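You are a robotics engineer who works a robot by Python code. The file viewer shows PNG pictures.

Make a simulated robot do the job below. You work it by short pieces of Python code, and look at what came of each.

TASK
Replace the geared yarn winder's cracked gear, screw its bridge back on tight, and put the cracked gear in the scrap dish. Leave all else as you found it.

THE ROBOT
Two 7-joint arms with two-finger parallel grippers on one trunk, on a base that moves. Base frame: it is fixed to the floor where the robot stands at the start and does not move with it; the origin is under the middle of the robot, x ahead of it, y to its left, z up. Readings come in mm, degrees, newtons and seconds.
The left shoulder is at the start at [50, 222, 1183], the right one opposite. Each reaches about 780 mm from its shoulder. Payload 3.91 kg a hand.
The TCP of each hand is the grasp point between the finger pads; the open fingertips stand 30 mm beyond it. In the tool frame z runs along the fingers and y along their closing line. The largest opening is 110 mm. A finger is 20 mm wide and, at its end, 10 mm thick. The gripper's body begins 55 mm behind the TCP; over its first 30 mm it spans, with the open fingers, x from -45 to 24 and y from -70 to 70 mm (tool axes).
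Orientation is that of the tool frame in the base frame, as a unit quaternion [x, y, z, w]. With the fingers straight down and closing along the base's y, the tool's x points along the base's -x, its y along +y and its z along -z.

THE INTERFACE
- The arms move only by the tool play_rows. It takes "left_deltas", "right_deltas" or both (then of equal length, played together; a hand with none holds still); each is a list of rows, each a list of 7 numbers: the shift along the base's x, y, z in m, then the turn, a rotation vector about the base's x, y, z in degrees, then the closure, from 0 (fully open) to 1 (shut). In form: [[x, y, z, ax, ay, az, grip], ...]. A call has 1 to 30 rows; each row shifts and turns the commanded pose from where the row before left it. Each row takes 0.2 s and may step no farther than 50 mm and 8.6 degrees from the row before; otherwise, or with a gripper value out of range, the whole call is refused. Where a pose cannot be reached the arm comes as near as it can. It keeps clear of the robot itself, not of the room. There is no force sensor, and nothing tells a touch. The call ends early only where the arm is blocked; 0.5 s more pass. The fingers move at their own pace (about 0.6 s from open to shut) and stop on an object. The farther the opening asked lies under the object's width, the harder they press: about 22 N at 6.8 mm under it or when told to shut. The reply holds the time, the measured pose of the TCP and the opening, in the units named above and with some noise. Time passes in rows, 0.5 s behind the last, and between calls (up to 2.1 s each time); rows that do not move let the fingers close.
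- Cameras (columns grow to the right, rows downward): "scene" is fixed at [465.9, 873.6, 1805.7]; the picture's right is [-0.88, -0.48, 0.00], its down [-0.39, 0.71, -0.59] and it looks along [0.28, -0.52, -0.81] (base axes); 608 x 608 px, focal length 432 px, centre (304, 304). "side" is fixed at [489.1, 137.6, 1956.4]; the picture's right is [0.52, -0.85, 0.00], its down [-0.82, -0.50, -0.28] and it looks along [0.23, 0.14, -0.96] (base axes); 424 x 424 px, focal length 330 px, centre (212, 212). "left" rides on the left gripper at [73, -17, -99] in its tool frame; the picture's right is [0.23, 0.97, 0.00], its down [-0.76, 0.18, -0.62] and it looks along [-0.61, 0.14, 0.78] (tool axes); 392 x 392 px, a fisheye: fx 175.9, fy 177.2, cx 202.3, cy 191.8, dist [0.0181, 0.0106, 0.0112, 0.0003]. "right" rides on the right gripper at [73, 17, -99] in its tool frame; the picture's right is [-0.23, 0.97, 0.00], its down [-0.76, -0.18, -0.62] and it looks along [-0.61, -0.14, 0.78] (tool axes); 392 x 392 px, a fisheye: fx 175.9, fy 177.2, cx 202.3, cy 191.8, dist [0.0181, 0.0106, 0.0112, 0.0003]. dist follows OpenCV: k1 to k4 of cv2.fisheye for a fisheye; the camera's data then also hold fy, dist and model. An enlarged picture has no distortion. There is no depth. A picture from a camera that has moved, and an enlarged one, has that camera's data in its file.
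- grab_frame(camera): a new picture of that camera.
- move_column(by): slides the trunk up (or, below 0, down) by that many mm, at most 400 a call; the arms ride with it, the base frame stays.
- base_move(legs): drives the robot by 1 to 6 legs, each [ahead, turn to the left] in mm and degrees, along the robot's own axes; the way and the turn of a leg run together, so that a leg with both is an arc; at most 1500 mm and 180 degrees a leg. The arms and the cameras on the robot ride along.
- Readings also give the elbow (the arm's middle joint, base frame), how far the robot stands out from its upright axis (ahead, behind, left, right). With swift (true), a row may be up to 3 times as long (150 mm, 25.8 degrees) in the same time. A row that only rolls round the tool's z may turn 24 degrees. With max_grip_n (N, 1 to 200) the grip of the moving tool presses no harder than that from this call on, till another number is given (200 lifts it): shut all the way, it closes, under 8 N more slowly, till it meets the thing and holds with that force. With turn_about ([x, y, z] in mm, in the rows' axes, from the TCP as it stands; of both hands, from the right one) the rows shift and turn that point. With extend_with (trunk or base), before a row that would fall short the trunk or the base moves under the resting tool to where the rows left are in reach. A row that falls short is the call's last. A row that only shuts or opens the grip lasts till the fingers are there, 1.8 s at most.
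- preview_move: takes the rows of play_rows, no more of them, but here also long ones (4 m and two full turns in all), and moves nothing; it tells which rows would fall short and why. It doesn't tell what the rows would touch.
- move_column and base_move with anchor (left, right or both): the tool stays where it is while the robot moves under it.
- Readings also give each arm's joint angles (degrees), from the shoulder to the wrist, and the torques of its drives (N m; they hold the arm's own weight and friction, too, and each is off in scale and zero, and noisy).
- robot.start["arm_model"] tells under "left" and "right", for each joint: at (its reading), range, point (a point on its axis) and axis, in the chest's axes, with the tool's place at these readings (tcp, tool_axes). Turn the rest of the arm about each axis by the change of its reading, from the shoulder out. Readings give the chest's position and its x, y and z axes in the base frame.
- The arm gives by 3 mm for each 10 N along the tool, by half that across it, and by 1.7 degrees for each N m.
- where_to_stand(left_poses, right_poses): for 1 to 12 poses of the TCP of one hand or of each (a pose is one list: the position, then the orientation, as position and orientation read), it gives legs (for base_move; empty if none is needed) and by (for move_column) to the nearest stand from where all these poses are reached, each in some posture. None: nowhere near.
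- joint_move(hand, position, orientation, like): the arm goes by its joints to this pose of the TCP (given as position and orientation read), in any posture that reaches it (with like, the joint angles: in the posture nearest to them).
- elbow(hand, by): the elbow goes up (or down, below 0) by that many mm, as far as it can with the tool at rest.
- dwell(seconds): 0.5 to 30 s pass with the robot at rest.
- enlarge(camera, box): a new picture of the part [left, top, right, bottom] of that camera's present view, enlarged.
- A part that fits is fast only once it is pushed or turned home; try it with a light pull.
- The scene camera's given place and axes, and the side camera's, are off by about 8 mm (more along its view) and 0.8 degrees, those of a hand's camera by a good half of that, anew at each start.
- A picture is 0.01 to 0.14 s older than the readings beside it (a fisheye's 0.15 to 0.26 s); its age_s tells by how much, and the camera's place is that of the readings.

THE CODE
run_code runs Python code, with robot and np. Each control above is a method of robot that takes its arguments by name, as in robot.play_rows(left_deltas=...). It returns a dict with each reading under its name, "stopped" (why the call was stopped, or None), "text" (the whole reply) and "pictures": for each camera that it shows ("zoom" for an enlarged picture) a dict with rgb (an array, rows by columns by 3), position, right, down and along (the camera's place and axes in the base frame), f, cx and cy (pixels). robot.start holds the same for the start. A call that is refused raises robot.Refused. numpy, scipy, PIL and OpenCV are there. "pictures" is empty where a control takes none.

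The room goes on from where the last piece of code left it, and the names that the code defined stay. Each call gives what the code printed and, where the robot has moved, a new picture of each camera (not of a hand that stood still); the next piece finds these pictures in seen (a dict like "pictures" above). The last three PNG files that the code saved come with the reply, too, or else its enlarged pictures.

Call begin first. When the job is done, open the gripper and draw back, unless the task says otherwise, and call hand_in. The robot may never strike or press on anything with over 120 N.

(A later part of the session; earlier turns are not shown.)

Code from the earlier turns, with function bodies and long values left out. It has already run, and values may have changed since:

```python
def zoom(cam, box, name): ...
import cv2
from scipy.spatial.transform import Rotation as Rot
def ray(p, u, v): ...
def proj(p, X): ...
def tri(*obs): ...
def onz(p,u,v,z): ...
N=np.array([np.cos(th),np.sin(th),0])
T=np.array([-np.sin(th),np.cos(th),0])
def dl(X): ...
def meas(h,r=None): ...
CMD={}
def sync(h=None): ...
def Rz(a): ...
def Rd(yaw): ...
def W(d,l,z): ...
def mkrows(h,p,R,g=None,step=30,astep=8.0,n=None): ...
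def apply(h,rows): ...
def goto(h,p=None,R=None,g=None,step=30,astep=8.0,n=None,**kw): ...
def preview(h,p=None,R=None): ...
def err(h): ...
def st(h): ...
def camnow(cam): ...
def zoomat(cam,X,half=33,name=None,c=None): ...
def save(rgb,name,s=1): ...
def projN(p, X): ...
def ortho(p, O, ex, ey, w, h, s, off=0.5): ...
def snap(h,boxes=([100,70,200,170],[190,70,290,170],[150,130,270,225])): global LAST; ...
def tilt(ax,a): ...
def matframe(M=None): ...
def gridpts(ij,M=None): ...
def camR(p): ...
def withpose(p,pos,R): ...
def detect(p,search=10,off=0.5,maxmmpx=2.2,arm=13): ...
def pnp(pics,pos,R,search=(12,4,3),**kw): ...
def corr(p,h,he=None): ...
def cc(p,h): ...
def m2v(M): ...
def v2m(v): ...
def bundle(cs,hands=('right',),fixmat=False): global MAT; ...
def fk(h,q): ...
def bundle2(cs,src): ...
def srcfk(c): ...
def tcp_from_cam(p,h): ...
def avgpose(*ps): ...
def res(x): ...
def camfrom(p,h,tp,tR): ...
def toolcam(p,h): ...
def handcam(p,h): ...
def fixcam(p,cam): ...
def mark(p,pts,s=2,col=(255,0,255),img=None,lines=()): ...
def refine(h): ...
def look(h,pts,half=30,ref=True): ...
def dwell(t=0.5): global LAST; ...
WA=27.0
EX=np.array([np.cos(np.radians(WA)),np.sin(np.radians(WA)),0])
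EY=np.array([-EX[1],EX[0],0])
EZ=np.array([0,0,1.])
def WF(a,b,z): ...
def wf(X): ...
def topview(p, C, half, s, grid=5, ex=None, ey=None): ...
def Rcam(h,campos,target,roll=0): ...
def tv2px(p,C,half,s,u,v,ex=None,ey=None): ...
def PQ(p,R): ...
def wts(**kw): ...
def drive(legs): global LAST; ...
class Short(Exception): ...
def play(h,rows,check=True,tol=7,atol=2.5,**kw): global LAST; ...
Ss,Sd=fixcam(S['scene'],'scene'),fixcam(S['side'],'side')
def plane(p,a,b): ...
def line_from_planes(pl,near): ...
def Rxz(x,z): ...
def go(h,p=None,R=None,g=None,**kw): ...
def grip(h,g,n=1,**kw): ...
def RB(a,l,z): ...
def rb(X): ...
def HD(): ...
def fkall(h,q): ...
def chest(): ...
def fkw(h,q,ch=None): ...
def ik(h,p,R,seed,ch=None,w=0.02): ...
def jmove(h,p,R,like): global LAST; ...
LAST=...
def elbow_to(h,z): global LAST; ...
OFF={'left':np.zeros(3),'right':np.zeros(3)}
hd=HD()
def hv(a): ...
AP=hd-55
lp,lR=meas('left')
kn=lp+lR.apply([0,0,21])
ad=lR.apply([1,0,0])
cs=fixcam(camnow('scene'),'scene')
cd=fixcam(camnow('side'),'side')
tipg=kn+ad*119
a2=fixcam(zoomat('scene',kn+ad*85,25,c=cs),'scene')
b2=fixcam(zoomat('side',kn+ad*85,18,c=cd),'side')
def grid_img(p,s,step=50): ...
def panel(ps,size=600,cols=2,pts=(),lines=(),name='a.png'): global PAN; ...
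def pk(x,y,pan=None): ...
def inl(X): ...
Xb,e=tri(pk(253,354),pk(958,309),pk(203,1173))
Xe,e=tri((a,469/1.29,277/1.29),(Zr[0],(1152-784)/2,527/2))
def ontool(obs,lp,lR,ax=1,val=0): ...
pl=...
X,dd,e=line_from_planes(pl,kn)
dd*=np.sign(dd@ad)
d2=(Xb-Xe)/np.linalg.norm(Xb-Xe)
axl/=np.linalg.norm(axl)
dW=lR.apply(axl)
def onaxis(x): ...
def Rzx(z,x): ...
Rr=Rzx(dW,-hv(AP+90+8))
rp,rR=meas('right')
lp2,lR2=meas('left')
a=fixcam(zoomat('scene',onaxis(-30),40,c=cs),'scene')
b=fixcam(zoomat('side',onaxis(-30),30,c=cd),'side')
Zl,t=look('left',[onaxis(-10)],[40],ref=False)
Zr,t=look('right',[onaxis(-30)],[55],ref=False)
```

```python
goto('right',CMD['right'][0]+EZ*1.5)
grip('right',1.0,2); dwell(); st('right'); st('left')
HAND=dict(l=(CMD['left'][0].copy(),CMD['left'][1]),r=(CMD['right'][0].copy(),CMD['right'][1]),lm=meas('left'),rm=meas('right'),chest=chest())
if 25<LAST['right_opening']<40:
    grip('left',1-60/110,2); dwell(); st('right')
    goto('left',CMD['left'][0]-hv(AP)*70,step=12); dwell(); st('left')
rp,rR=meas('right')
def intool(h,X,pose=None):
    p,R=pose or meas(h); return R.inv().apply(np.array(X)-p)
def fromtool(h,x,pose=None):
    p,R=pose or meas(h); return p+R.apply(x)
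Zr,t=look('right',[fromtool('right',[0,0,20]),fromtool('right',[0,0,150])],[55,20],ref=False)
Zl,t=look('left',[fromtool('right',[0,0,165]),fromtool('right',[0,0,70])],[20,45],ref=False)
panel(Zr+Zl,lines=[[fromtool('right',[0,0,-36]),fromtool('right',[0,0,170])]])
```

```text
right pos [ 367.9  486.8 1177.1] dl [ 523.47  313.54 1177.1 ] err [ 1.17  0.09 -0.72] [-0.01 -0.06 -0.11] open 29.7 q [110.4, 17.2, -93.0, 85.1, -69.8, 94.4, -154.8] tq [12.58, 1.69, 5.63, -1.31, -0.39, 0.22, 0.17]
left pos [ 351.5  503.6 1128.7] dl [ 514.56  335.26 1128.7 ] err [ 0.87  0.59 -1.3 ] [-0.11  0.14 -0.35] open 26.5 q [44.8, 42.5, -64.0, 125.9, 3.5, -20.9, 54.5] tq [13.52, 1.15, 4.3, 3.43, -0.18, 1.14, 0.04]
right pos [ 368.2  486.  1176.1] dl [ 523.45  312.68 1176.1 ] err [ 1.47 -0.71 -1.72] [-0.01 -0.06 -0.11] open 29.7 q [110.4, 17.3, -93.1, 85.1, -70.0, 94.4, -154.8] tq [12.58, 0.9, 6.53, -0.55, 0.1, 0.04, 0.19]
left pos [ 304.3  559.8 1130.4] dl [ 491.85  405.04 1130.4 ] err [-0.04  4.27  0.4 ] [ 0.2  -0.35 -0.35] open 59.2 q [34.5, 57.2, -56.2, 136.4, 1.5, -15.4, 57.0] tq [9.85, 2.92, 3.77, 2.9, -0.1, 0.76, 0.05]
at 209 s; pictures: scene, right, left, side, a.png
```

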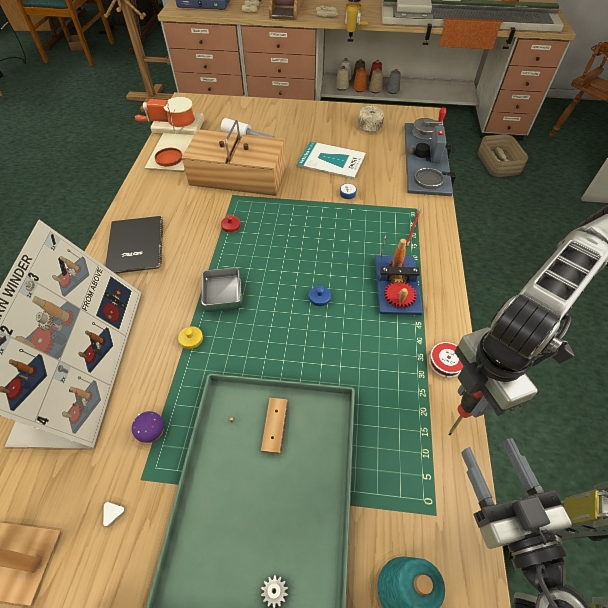

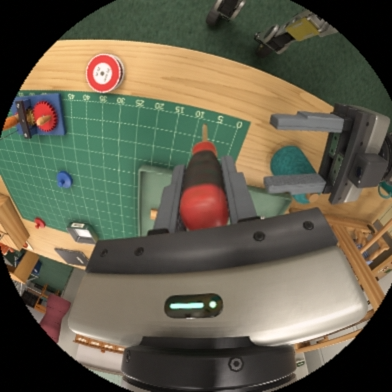

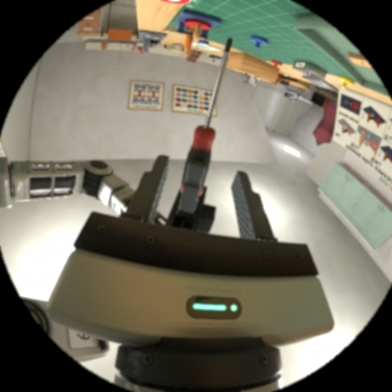

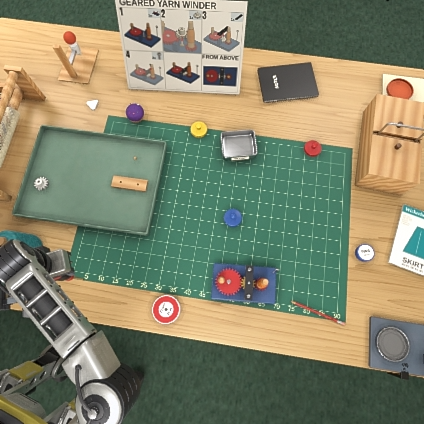

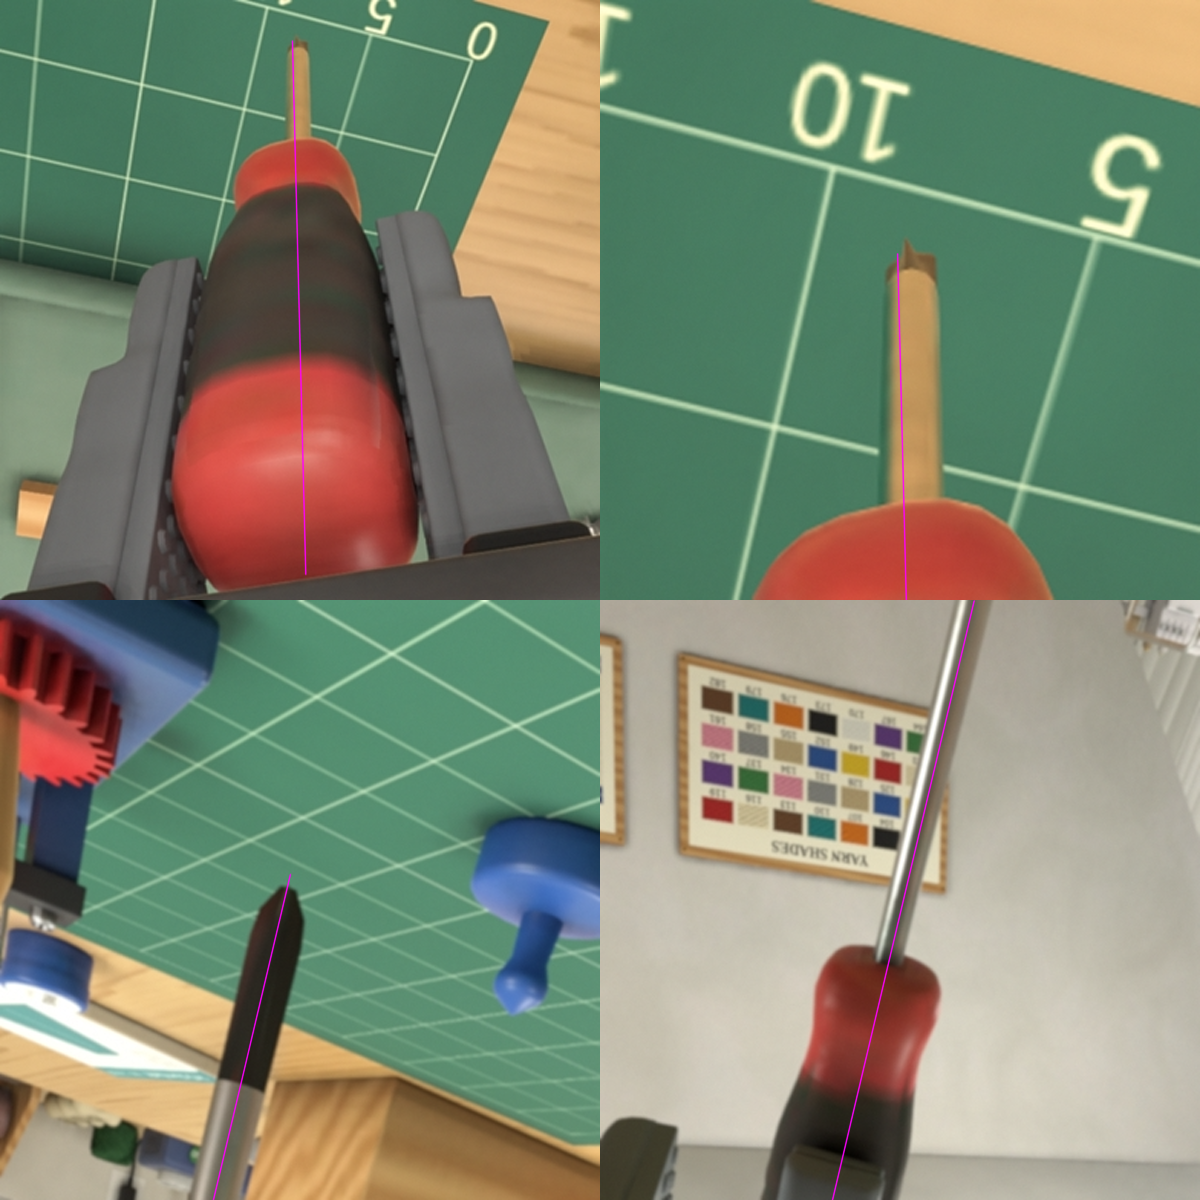

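```python
def yawof(R):
    x=R.apply([1,0,0]); return np.degrees(np.arctan2(-x[1],-x[0]))
goto('right',CMD['right'][0]+EZ*60,Rd(yawof(CMD['right'][1])),step=15)
def roll(h,a,astep=15,**kw):
    n=int(np.ceil(abs(a)/astep)); z=CMD[h][1].apply([0,0,1]); g=CMD[h][2]
    # a>0: counter-clockwise seen from above
    return play(h,[[0,0,0,*map(float,-z*a/n),g]]*n,**kw)
RUN=[]
for i in range(8):
    if i: roll('right',-[0,15,15,15,45,90,90,45][i])
    dwell()
    Zl,t=look('left',[fromtool('right',[0,0,160])],[14],ref=False)
    Zs=fixcam(zoomat('scene',fromtool('right',[0,0,160]),20,c=cs),'scene')
    RUN.append((Zl[0],Zs,meas('right'),yawof(meas('right')[1]),CMD['right'][0].copy()))
    print(RUN[-1][3],meas('right')[0],LAST['right_joint angles'][6])
def gam(p,g=0.5):
    q=dict(p); q['rgb']=(255*(p['rgb']/255.)**g).astype(np.uint8); return q
panel([gam(r[0]) for r in RUN],392,4)
```

```text
49.43814413433857 [ 367.4  487.4 1237.6] -157.2
34.55071060427327 [ 368.1  485.6 1236.7] -142.7
19.81008071724986 [ 367.5  486.1 1237.1] -128.2
4.585782668220529 [ 368.3  487.  1238.2] -113.9
-40.24104144134996 [ 367.3  486.2 1238.4] -71.3
-130.30566288036374 [ 367.5  485.8 1238.3] 12.4
139.76000150823037 [ 369.8  487.1 1239.3] 96.4
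94.62004751790441 [ 366.5  485.9 1238.2] 140.1
at 221 s; pictures: scene, right, side, a.png
```

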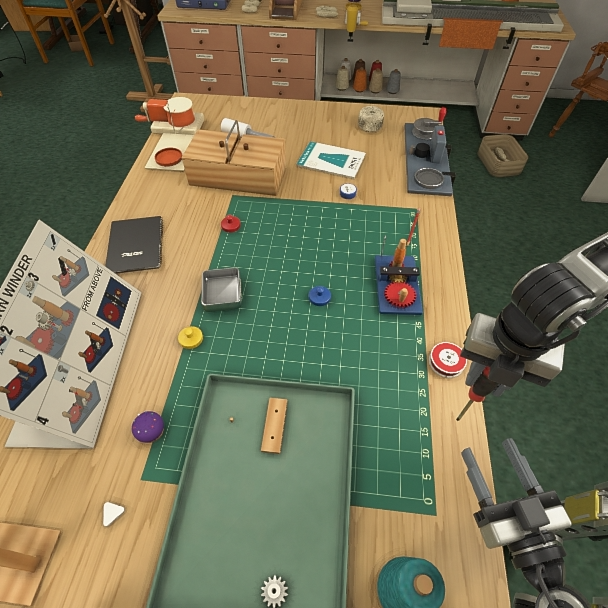

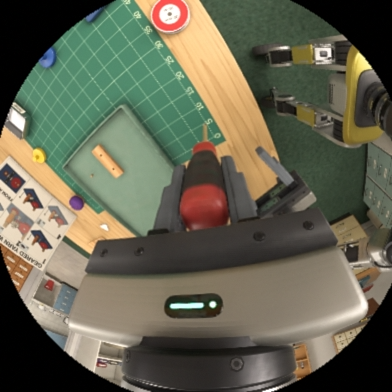

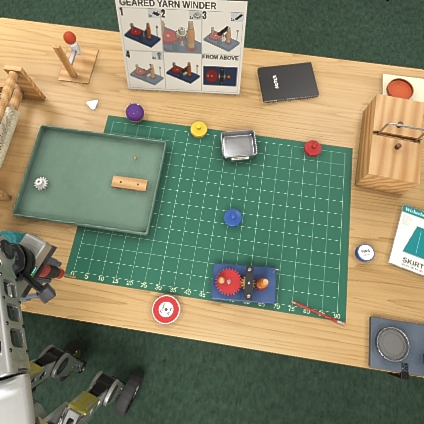

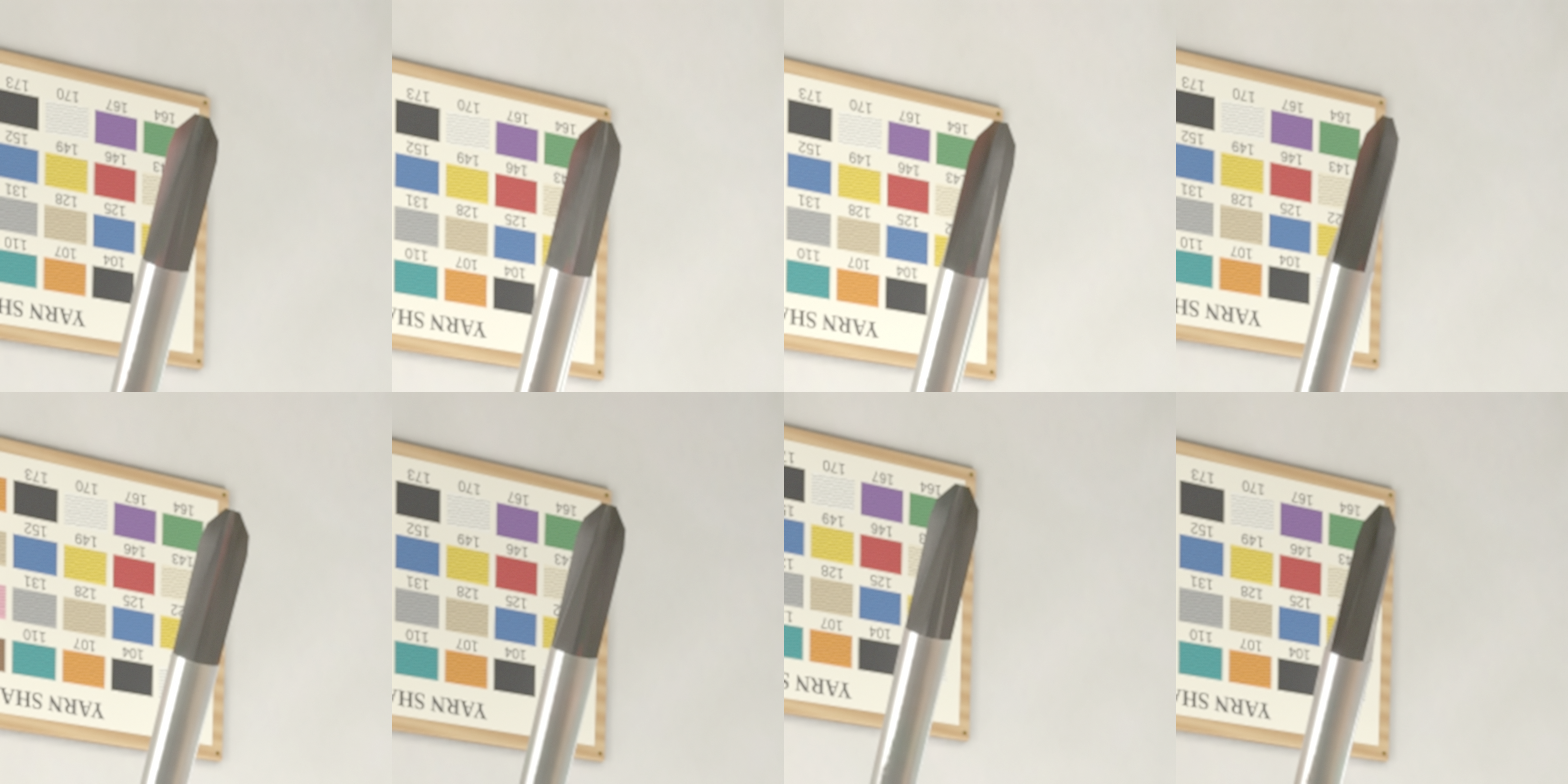

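```python
ims=[]; rows=[]
for (zl_,zs_,(p_,R_),yw,cp) in RUN:
    C=cp+np.array([0,0,-160.]); los=C-zl_['position']; los[2]=0; los/=np.linalg.norm(los); ex=np.cross(los,EZ)
    im=topview(zl_,C,14,14,0,ex=ex,ey=-EZ); ims.append(im)
    g=im.astype(float).max(2)
    def edges(zoff):
        r=int((14-zoff)*14); prof=g[r-3:r+4].mean(0); k=np.where(prof<0.5*(prof.min()+np.percentile(prof[-40:],50))-25)[0]
        lab=np.split(k,np.where(np.diff(k)>1)[0]+1); k=min(lab,key=lambda a:abs(a.mean()-196)-len(a)); return (k[0]/14-14,(k[-1]+1)/14-14)
    e1=edges(-3); e2=edges(4)
    print(round(yw,1),'los',np.degrees(np.arctan2(los[1],los[0])).round(1),np.round(e1,2),'w',round(e1[1]-e1[0],2),'c',round(np.mean(e1),2),'c2',round(np.mean(e2),2),'reading',round((p_+R_.apply([0,0,160])-C)@ex,2), round(p_[2]-cp[2],2))
save(np.vstack([np.hstack(ims[:4]),np.hstack(ims[4:])]),'a.png')
```

```text
49.4 los -43.7 [-3.14  2.57] w 5.71 c -0.29 c2 -0.18 reading -1.08 -0.22
34.6 los -43.7 [-3.    2.79] w 5.79 c -0.11 c2 -0.11 reading 0.17 -1.12
19.8 los -43.7 [-3.29  2.  ] w 5.29 c -0.64 c2 -0.61 reading 0.29 -0.72
4.6 los -43.6 [-2.93  1.43] w 4.36 c -0.75 c2 -0.54 reading -0.85 0.38
-40.2 los -43.6 [-4.    1.79] w 5.79 c -1.11 c2 -1.04 reading 0.94 0.58
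-130.3 los -43.6 [-3.07  2.64] w 5.71 c -0.21 c2 -0.25 reading -0.29 0.48
139.8 los -43.6 [-1.71  4.  ] w 5.71 c 1.14 c2 1.14 reading -3.28 1.48
94.6 los -43.6 [-1.14  3.36] w 4.5 c 1.11 c2 1.21 reading 0.09 0.38
at 221 s; pictures: a.png
```

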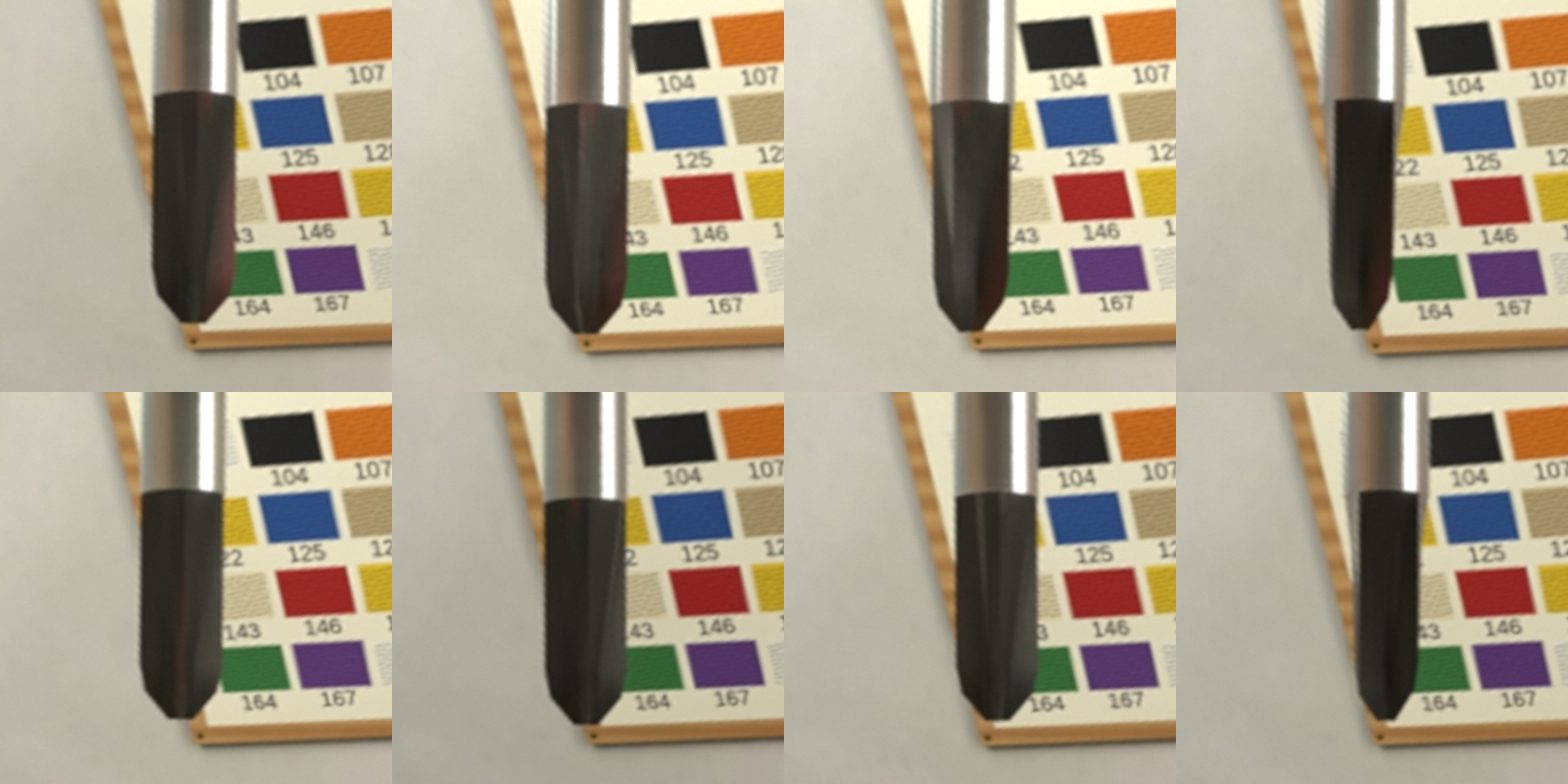

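```python
TIP=np.array([0,1.15,169.2]); WING=2.0
roll('right',170)
goto('right',RB(380,-230,1230),step=20); st('right')
sync('left')
goto('left',RB(400,120,1170),step=15)
goto('left',RB(400,140,1170),Rd(hd-40),step=15,astep=7); elbow_to('left',1320); st('left'); print(rb(np.array(LAST['left_elbow'])))
goto('left',RB(380,110,1190))
r=drive([[0,-74.4],[-130,0],[0,50],[55,0]])
```

```text
right pos [ 325.1  282.4 1230.6] dl [ 407.22  140.05 1230.6 ] err [-1.34 -0.22  0.6 ] [ 0.09  0.24 -0.07] open 29.1 q [127.3, 53.4, -100.4, 107.8, -62.7, 102.0, -22.7] tq [9.75, -3.43, 5.74, -1.57, 0.13, 0.11, 0.23]
left pos [ 304.6  651.6 1170.8] dl [ 526.51  490.05 1170.8 ] err [-0.34 -0.95  0.8 ] [0.07 0.22 0.15] open 59.2 q [111.4, 39.7, -92.4, 107.1, 109.2, -96.0, 28.2] tq [16.04, -0.89, 4.15, -1.09, 0.06, 0.16, 0.01]
[ 276.85  398.28 1323.3 ]
stopped None [-74.2, 571.3, -18.0] [ 145.74  558.26 1235.7 ] -39.85512518123849
at 242 s; pictures: scene, right, left, side
```

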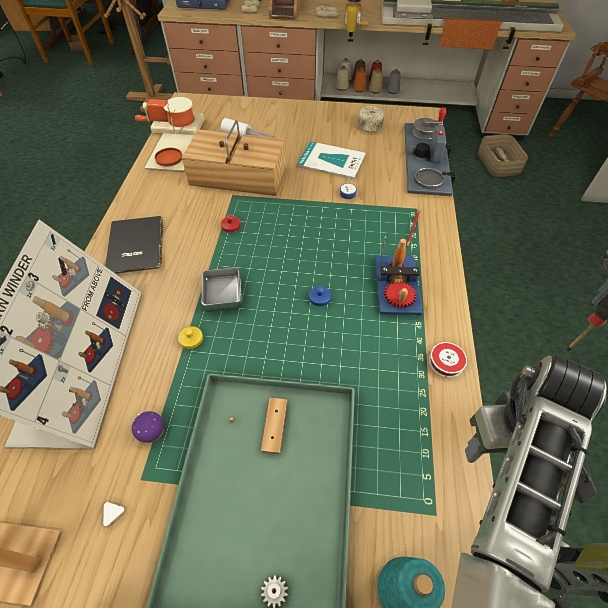

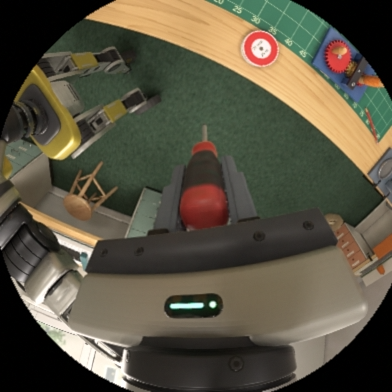

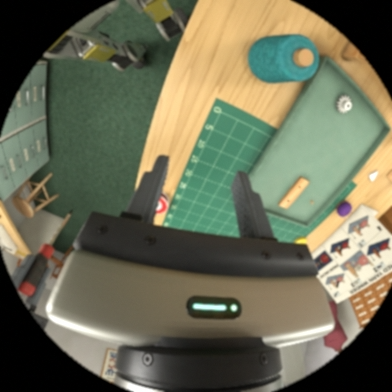

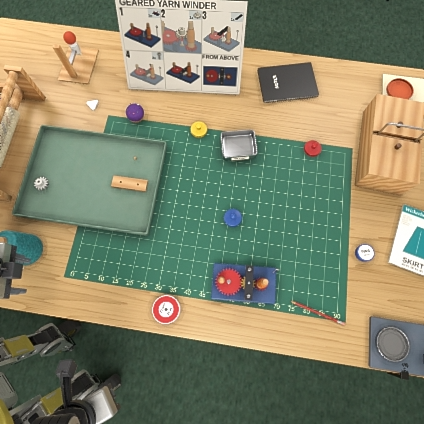

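```python
G0=W(815.7,594,0)
goto('left',W(740,500,1130),Rd(22),g=1-40/110,step=20); st('left'); print(dl(np.array(LAST['left_elbow'])))
dwell(); c1=handcam(camnow('left'),'left')
Z,t=look('left',[W(830,680,980)],[70],ref=False); save(Z[0]['rgb'],'a.png',2)
```

```text
left pos [ 498.2  740.4 1130.7] dl [ 739.28  499.86 1130.7 ] err [-0.61 -0.4   0.7 ] [-0.13  0.09 -0.1 ] open 40.6 q [109.9, 53.8, -103.4, 82.3, 101.4, -94.3, 67.3] tq [16.22, -2.13, 4.75, -0.01, 0.02, 0.14, 0.06]
[ 614.28  753.99 1294.7 ]
at 246 s; pictures: scene, left, side, a.png
```

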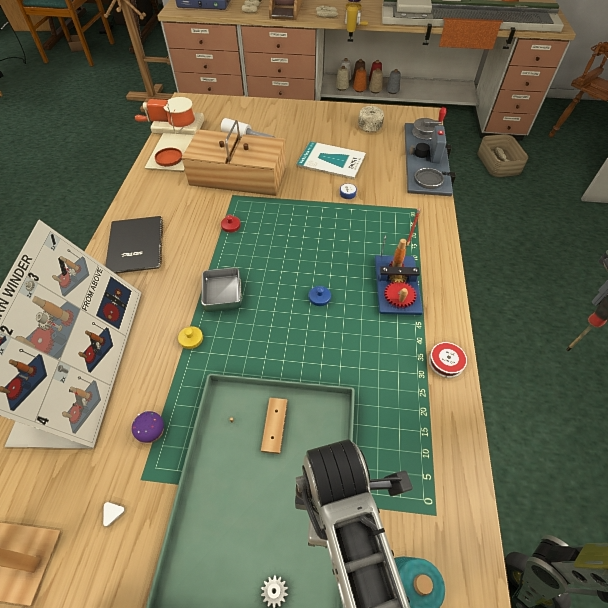

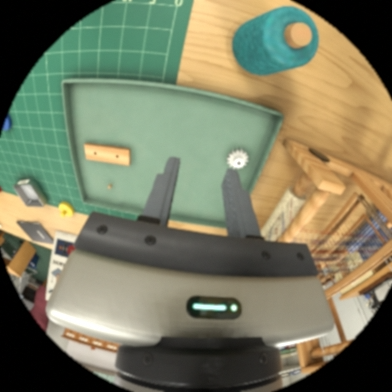

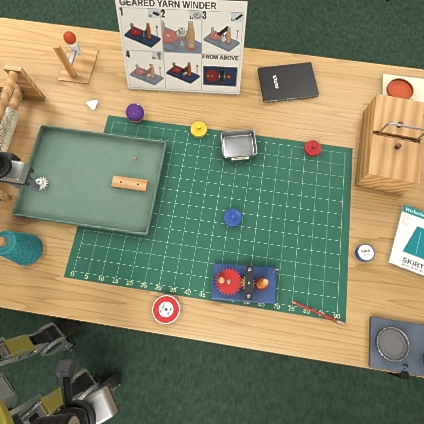

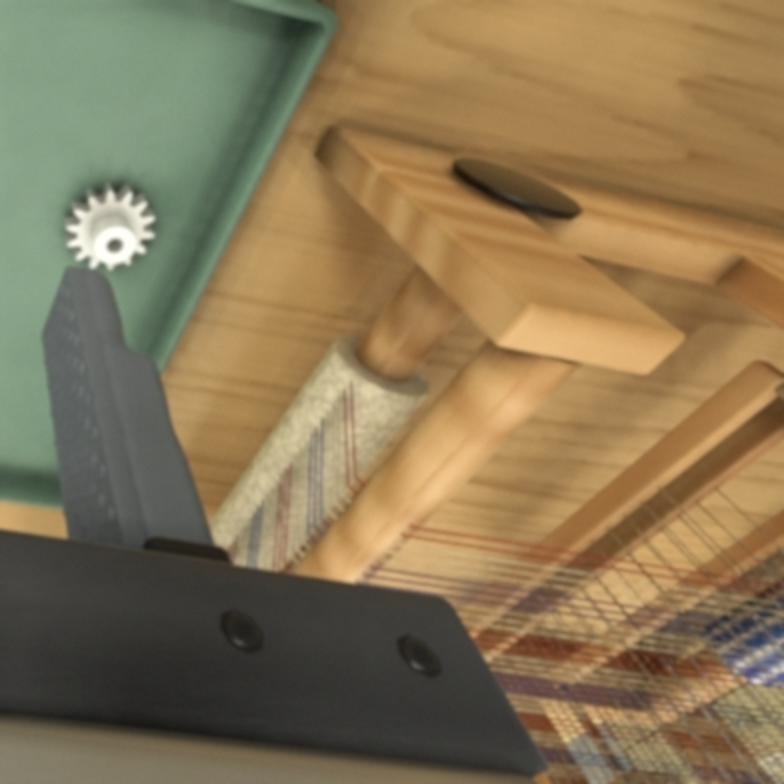

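```python
f=onz(Z[0],318/2,153/2,877); print('foot',dl(f), dl(onz(Sd,8,205,877)), dl(onz(Sd,46,98,877)))
o,dd=ray(Z[0],497/2,345/2); k=((f-o)[:2]@dd[:2])/(dd[:2]@dd[:2]); print('top',dl(o+dd*k))
print('gear',dl(onz(Z[0],115/2,245/2,909.5)))
goto('left',W(800,560,1050),Rd(100),step=20); dwell(); st('left'); print(dl(np.array(LAST['left_elbow'])))
Z,t=look('left',[G0+EZ*900],[25],ref=False)
save(topview(Z[0],G0+EZ*909.5,40,8,10,ex=-T,ey=-N),'a.png')
```

```text
foot [756.57 691.71 877.  ] [725.72 693.11 877.  ] [1156.05  691.46  877.  ]
top [ 758.67  690.69 1041.14]
gear [816.24 595.82 909.5 ]
left pos [ 531.1  817.3 1052.9] dl [ 798.59  558.83 1052.9 ] err [-0.87 -1.61  2.9 ] [-0.16 -0.01 -0.18] open 40.6 q [100.7, 59.1, -106.5, 73.8, 97.4, -84.5, 131.2] tq [16.49, -0.75, 4.48, -0.15, 0.03, 0.1, 0.04]
[ 612.73  777.91 1268.1 ]
at 249 s; pictures: scene, left, side, a.png
```

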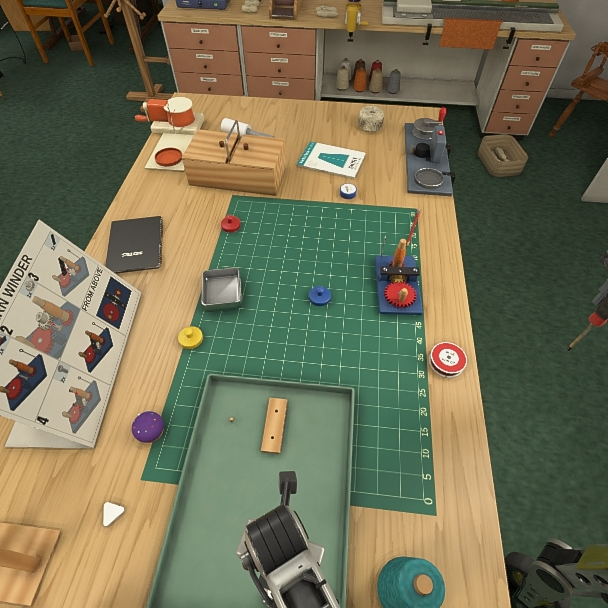

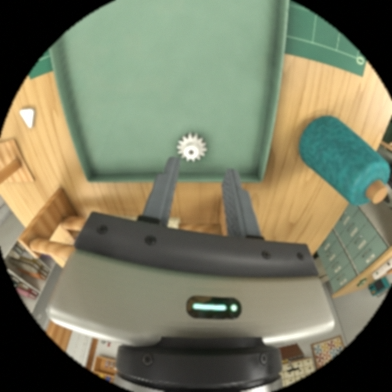

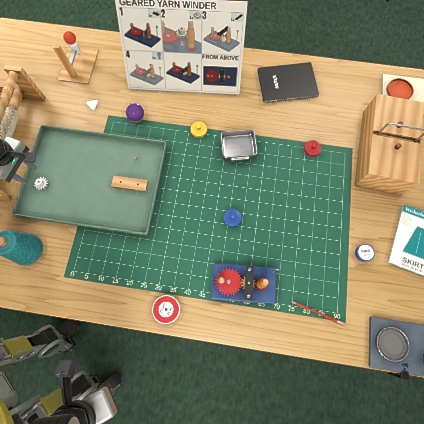

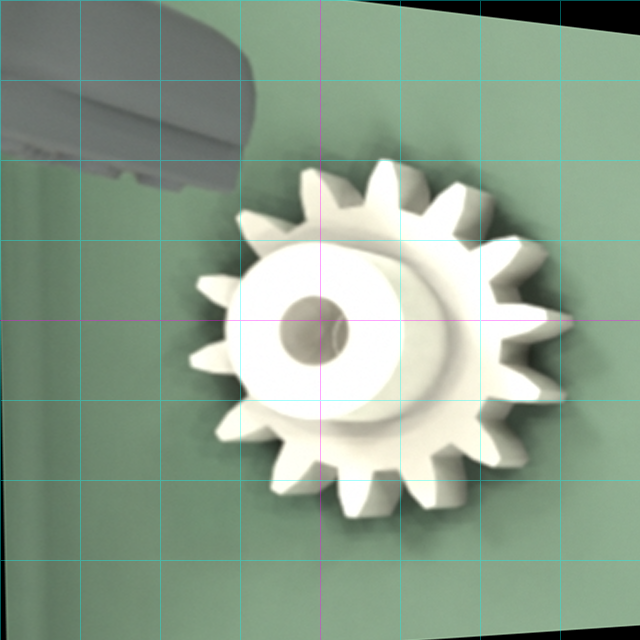

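```python
OFF['left']=np.array([-0.5,-0.8,1.5])
go('left',G0+EZ*975,Rd(105),step=15); dwell(); st('left'); print(dl(np.array(LAST['left_elbow'])))
Z,t=look('left',[G0+EZ*900],[30],ref=False); print(t[0]-CMD['left'][0])
go('left',G0+EZ*928.5,step=8); dwell(); st('left'); print(dl(np.array(LAST['left_elbow'])))
Z2,t=look('left',[G0+EZ*900],[40],ref=False); print(t[0]-CMD['left'][0])
save(np.hstack([topview(Z[0],G0+EZ*909.5,40,8,10,ex=-T,ey=-N),mark(Z2[0],[G0+EZ*909.5],640/392)[:640,:640]]),'a.png')
```

```text
left pos [533.4 856.4 975.2] dl [815.37 594.23 975.2 ] err [-0.89 -0.71  1.7 ] [-0.07 -0.09 -0.3 ] open 40.6 q [90.6, 60.6, -106.9, 68.8, 96.4, -74.8, 130.0] tq [15.8, 0.38, 4.22, -0.39, 0.07, 0.05, 0.04]
[ 612.57  786.6  1238.1 ]
[-2.12 -1.33  1.14]
left pos [535.2 856.7 926.2] dl [817.15 593.83 926.2 ] err [ 0.91 -0.41 -0.8 ] [-0.14 -0.18 -0.3 ] open 40.6 q [87.3, 57.7, -111.4, 64.9, 99.2, -68.0, 128.4] tq [16.15, 0.5, 3.97, -0.3, 0.07, 0.07, 0.03]
[ 616.16  771.46 1220.3 ]
[-0.27 -0.69 -0.09]
at 254 s; pictures: scene, left, side, a.png
```

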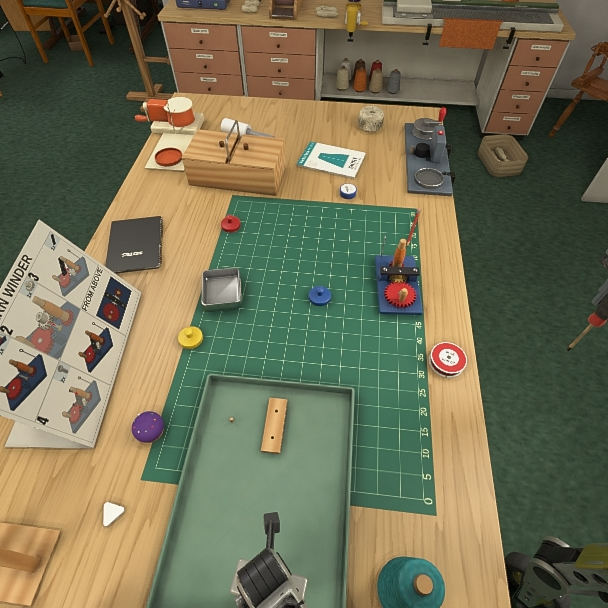

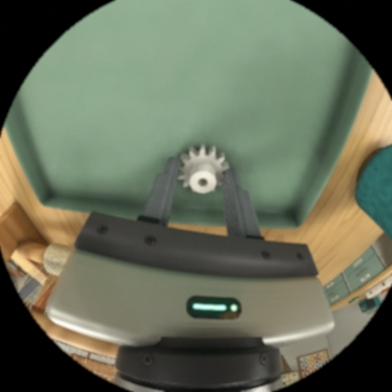

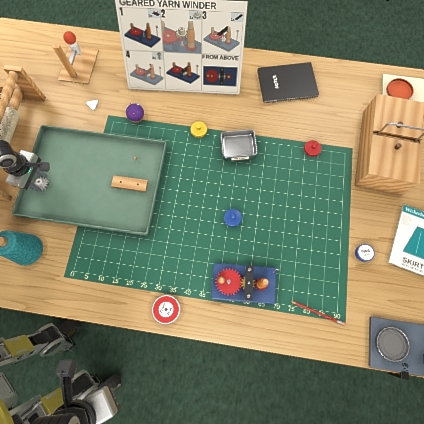

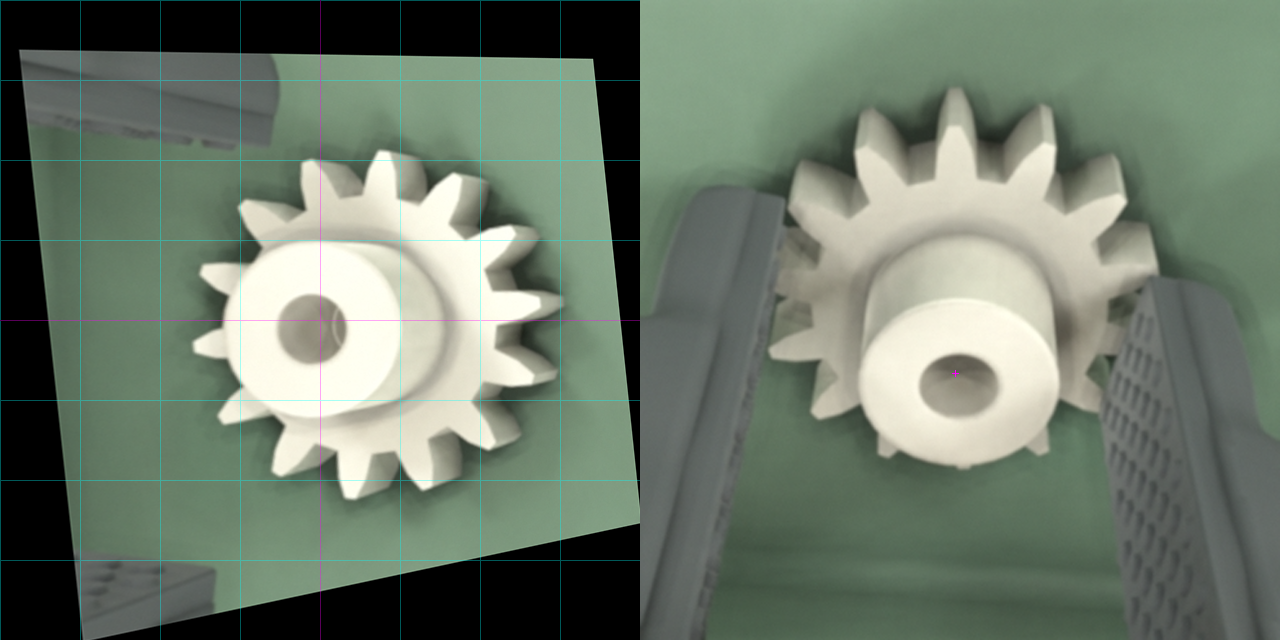

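```python
goto('left',CMD['left'][0]+EZ*0.8)
grip('left',1.0,2); st('left')
goto('left',CMD['left'][0]+EZ*30,step=5); dwell(); st('left')
Z,t=look('left',[fromtool('left',[0,0,28])],[40],ref=False)
go('left',W(790,560,1060),step=15); dwell()
Zs=fixcam(zoomat('scene',G0+EZ*890,20,c=cs),'scene'); Zd=fixcam(zoomat('side',G0+EZ*890,20,c=cd),'side')
panel([Z[0],Zs,Zd],500,3)
```

```text
left pos [534.7 857.1 930.4] dl [816.84 594.39 930.4 ] err [ 0.41 -0.01  2.6 ] [-0.07 -0.09 -0.3 ] open 20.8 q [87.7, 57.9, -111.3, 65.3, 99.0, -68.4, 128.6] tq [15.66, 0.28, 3.65, -0.55, 0.07, 0.1, 0.03]
left pos [534.5 856.7 958.3] dl [816.51 594.09 958.3 ] err [ 0.21 -0.41  0.5 ] [-0.07 -0.09 -0.3 ] open 20.8 q [91.1, 59.8, -110.2, 68.1, 97.9, -72.4, 129.6] tq [15.65, -0.31, 4.08, -0.31, 0.06, 0.11, 0.04]
at 260 s; pictures: scene, left, side, a.png
```

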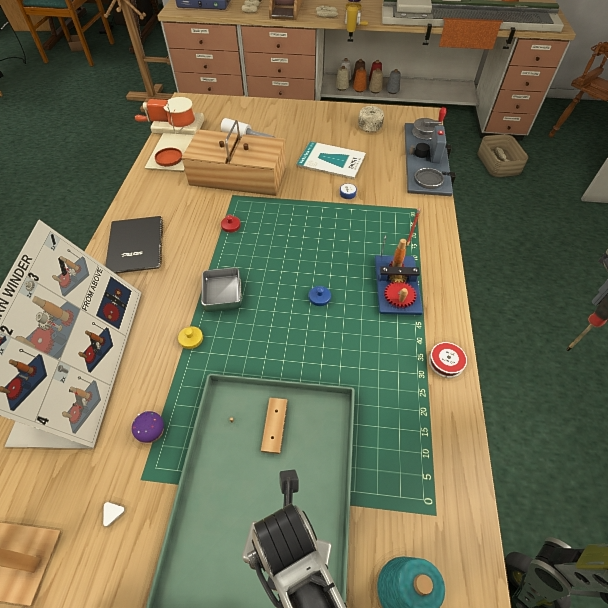

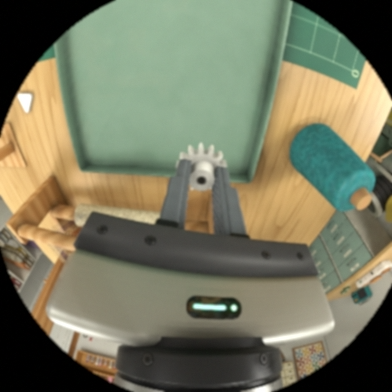

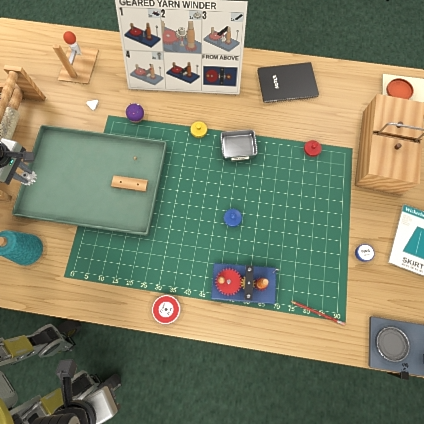

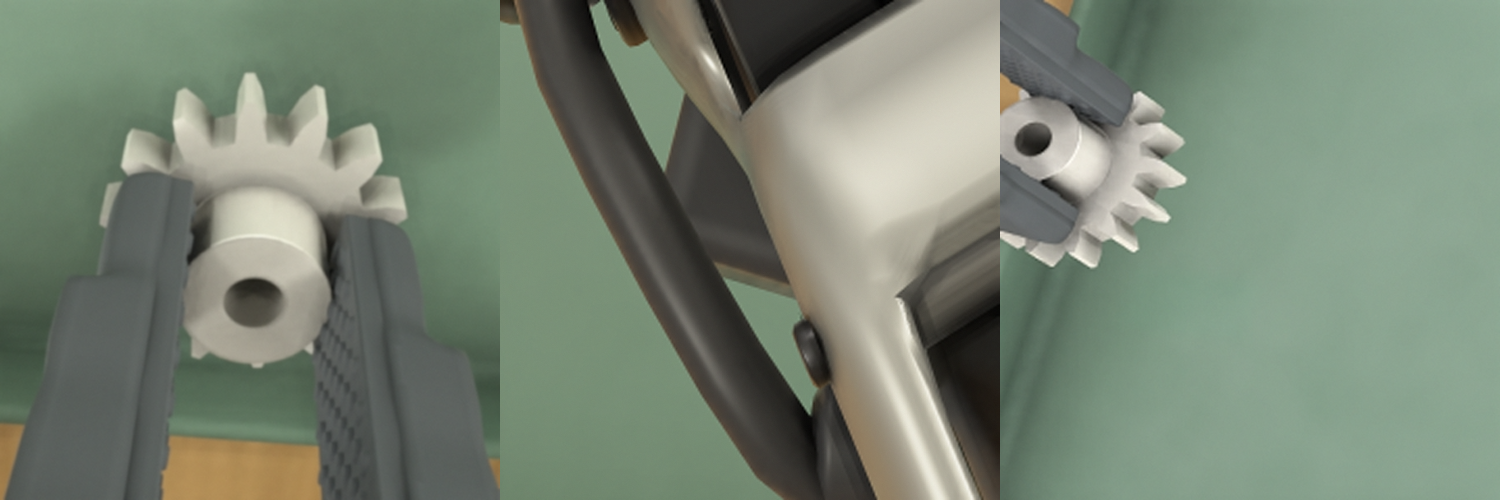

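```python
hd=HD()
go('left',W(720,470,1150),Rd(60),step=20); go('left',RB(400,150,1170),Rd(hd),step=20); st('left')
r=drive([[-55,0],[0,-50.2],[643,0],[0,90]])
d_=dl(np.array(LAST['chest position']))
r=drive([[float(150-d_[0]),0]])
OFF={'left':np.zeros(3),'right':np.zeros(3)}
print(LAST['text'])
```

```text
left pos [ 352.3  594.3 1167.6] dl [ 549.28  419.05 1167.6 ] err [-1.35  0.36 -0.9 ] [ 0.    0.   -0.33] open 20.8 q [110.4, 42.1, -92.0, 108.0, 108.0, -96.3, 66.4] tq [14.92, -0.09, 4.41, -1.18, 0.11, 0.13, 0.01]
stopped None [114.9, -6.4, 22.9] [ 105.58  -49.13 1238.8 ] 0.9495552347916352
stopped None [158.1, 15.8, 23.2] [ 149.39  -48.82 1238.9 ] 0.9676180361021878
t: 278.3
left_position: [465.8, 307.6, 1167.2]
left_orientation: [-0.198, 0.98, -0.001, -0.001]
left_opening: 20.8
left_joint angles: [110.2, 42.0, -91.9, 107.9, 108.0, -96.4, 66.5]
left_joint torques: [15.46, -0.75, 4.56, -0.8, 0.04, 0.07, 0.03]
left_elbow: [245.7, 493.3, 1320.0]
right_position: [596.6, -51.3, 1230.7]
right_orientation: [0.633, 0.774, -0.001, -0.002]
right_opening: 29.1
right_joint angles: [127.9, 53.2, -101.4, 107.5, -62.5, 101.5, -23.5]
right_joint torques: [9.29, -3.03, 5.86, -1.33, 0.1, 0.03, 0.17]
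right_elbow: [520.5, -319.7, 1354.0]
trunk travel left (down, up): [-481.0, 2.0]
robot x, y, heading: [158.3, 15.9, 23.2]
stands out: [446.0, 293.0, 466.0, 515.0]
chest position: [155.9, 11.8, 1238.3]
chest axes: [[0.9207, 0.3902, 0.0], [-0.3902, 0.9207, 0.0], [0.0, 0.0, 1.0]]
at 278 s; pictures: scene, right, left, side
```

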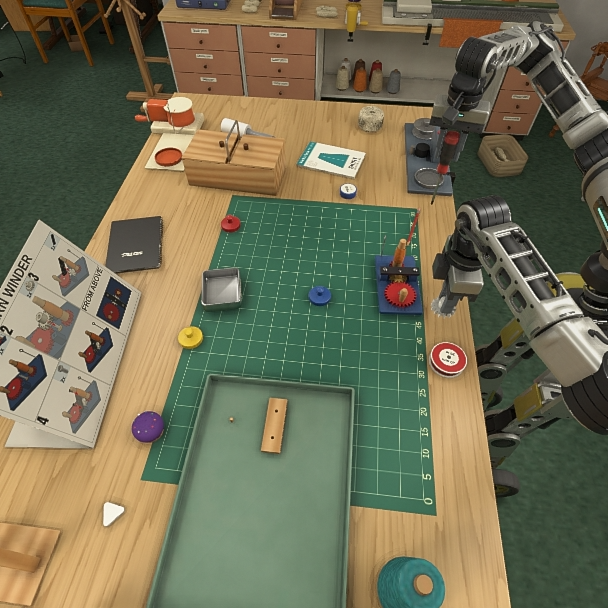

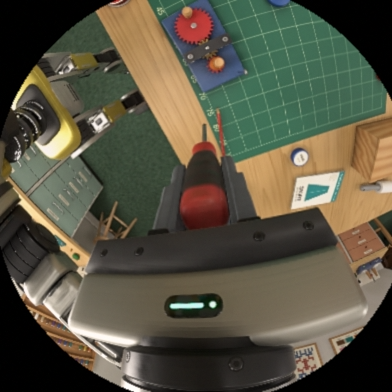

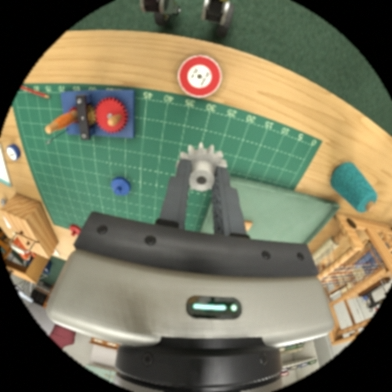

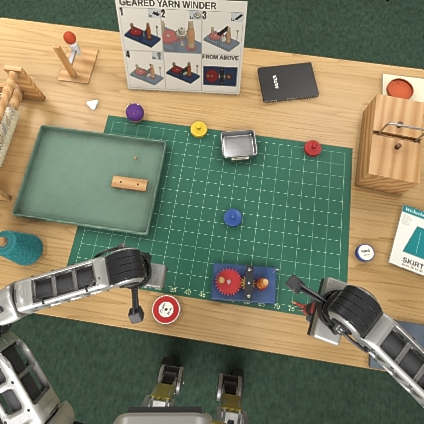

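```python
ROFF={'left':Rot.identity(),'right':Rot.identity()}
def est(h,upd=1.0,show=True):
    dwell(0.6); tp,tR,n=refine(h)
    o=tp-CMD[h][0]; ro=(tR*CMD[h][1].inv()).as_rotvec(degrees=True)
    if show: print('est',h,'n',n,'off',o,'rot',ro,'reading off',err(h)[0])
    if n>=8 and upd: OFF[h]=OFF[h]+(o-OFF[h])*upd
    return tp,tR
NEWG=W(650,70,0)
go('left',NEWG+EZ*1030,Rd(22),step=20); est('left')
go('left',NEWG+EZ*960,step=15); est('left',0.6)
go('left',NEWG+EZ*930,step=8); est('left',0.5)
go('left',NEWG+EZ*924.3,step=2); est('left',0)
Z,t=look('left',[fromtool('left',[0,0,28])],[40],ref=False); save(Z[0]['rgb'],'a.png',1.5)
```

```text
est left n 22 off [-1.92  2.35 -0.86] rot [ 0.12  0.09 -0.07] reading off [-1.15  2.8  -0.9 ]
est left n 9 off [ 0.4  -0.1   0.47] rot [ 0.2   0.22 -0.06] reading off [1.84 0.25 1.24]
est left n 6 off [-0.03 -0.27 -0.53] rot [ 0.14  0.18 -0.08] reading off [-0.07  0.38 -0.56]
est left n 6 off [ 0.3  -0.08  0.2 ] rot [ 0.19  0.19 -0.07] reading off [ 0.13 -0.72  0.44]
at 286 s; pictures: scene, left, side, a.png
```

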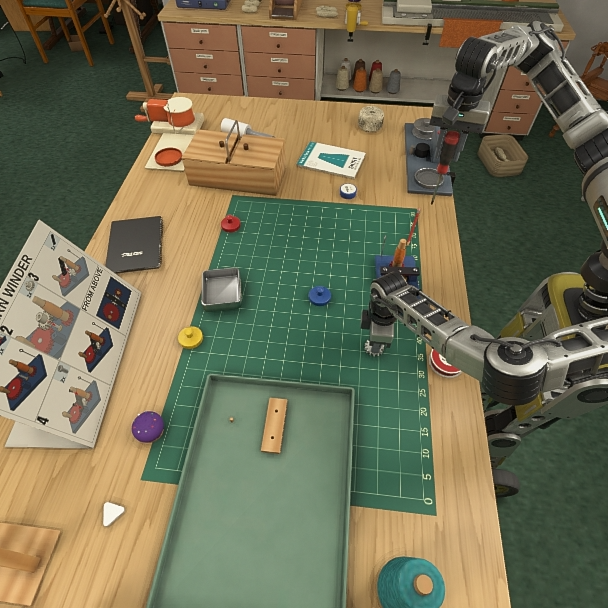

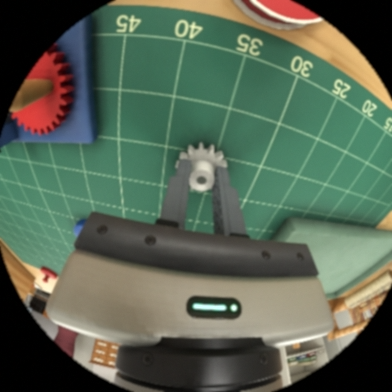

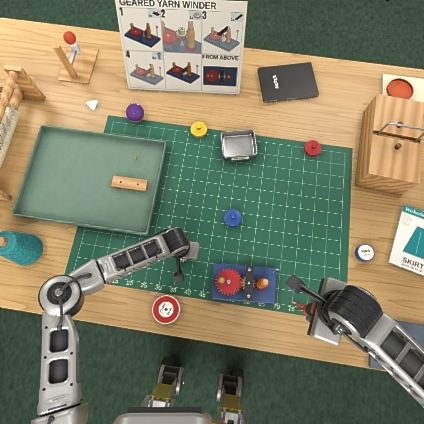

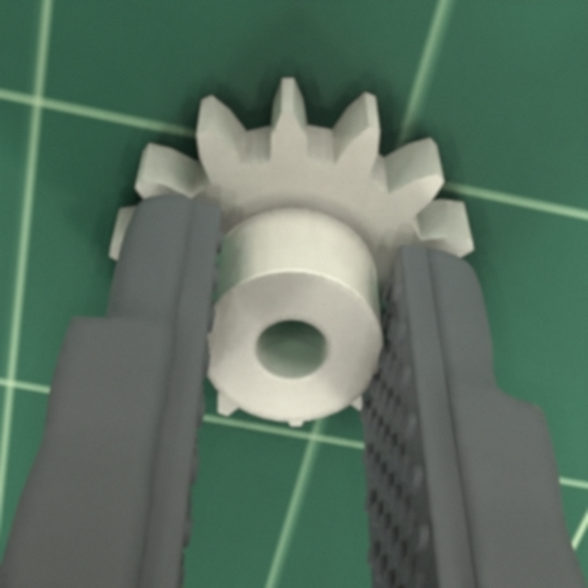

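```python
OFF['left']=np.array([0.2,0,0.])
goto('left',CMD['left'][0]-EZ*0.7); grip('left',1-50/110,2); goto('left',CMD['left'][0]+EZ*80,step=15)
def Rleft(t): return tilt(EX,-t)*Rd(WA-90)
print(Rleft(45).apply([0,0,1])@EY, Rleft(45).apply([1,0,0])@EY)
go('left',WF(0,150,1040),Rleft(45),g=0,step=20); go('left',WF(0,125,1010),step=10); est('left'); st('left')
SC={'near':WF(-40,0,936.35),'far':WF(40,0,936.35)}
ang={'near':32.0,'far':32.0}
def tcp_for(tip,yaw): return np.array(tip)-Rd(yaw).apply(TIP)
print(yawof(CMD['right'][1]), LAST['right_joint angles'])
```

```text
-0.7071067811865476 0.7071067811865476
est left n 11 off [-1.2   1.96 -0.87] rot [0.15 0.01 0.29] reading off [-1.16  1.38  0.  ]
left pos [ 549.3  195.6 1010. ] dl [ 582.58  -24.41 1010.  ] err [-1.16  1.38  0.  ] [0.07 0.06 0.25] open 110.1 q [75.7, 40.2, -89.6, 104.0, 99.0, -43.3, -31.6] tq [16.68, 0.79, 4.94, 1.35, 0.22, 0.83, 0.05]
-78.55483697682746 [128.0, 53.1, -101.3, 107.3, -62.3, 101.7, -23.5]
at 294 s; pictures: scene, left, side, 644_zoom.png, 645_zoom.png, 646_zoom.png
```

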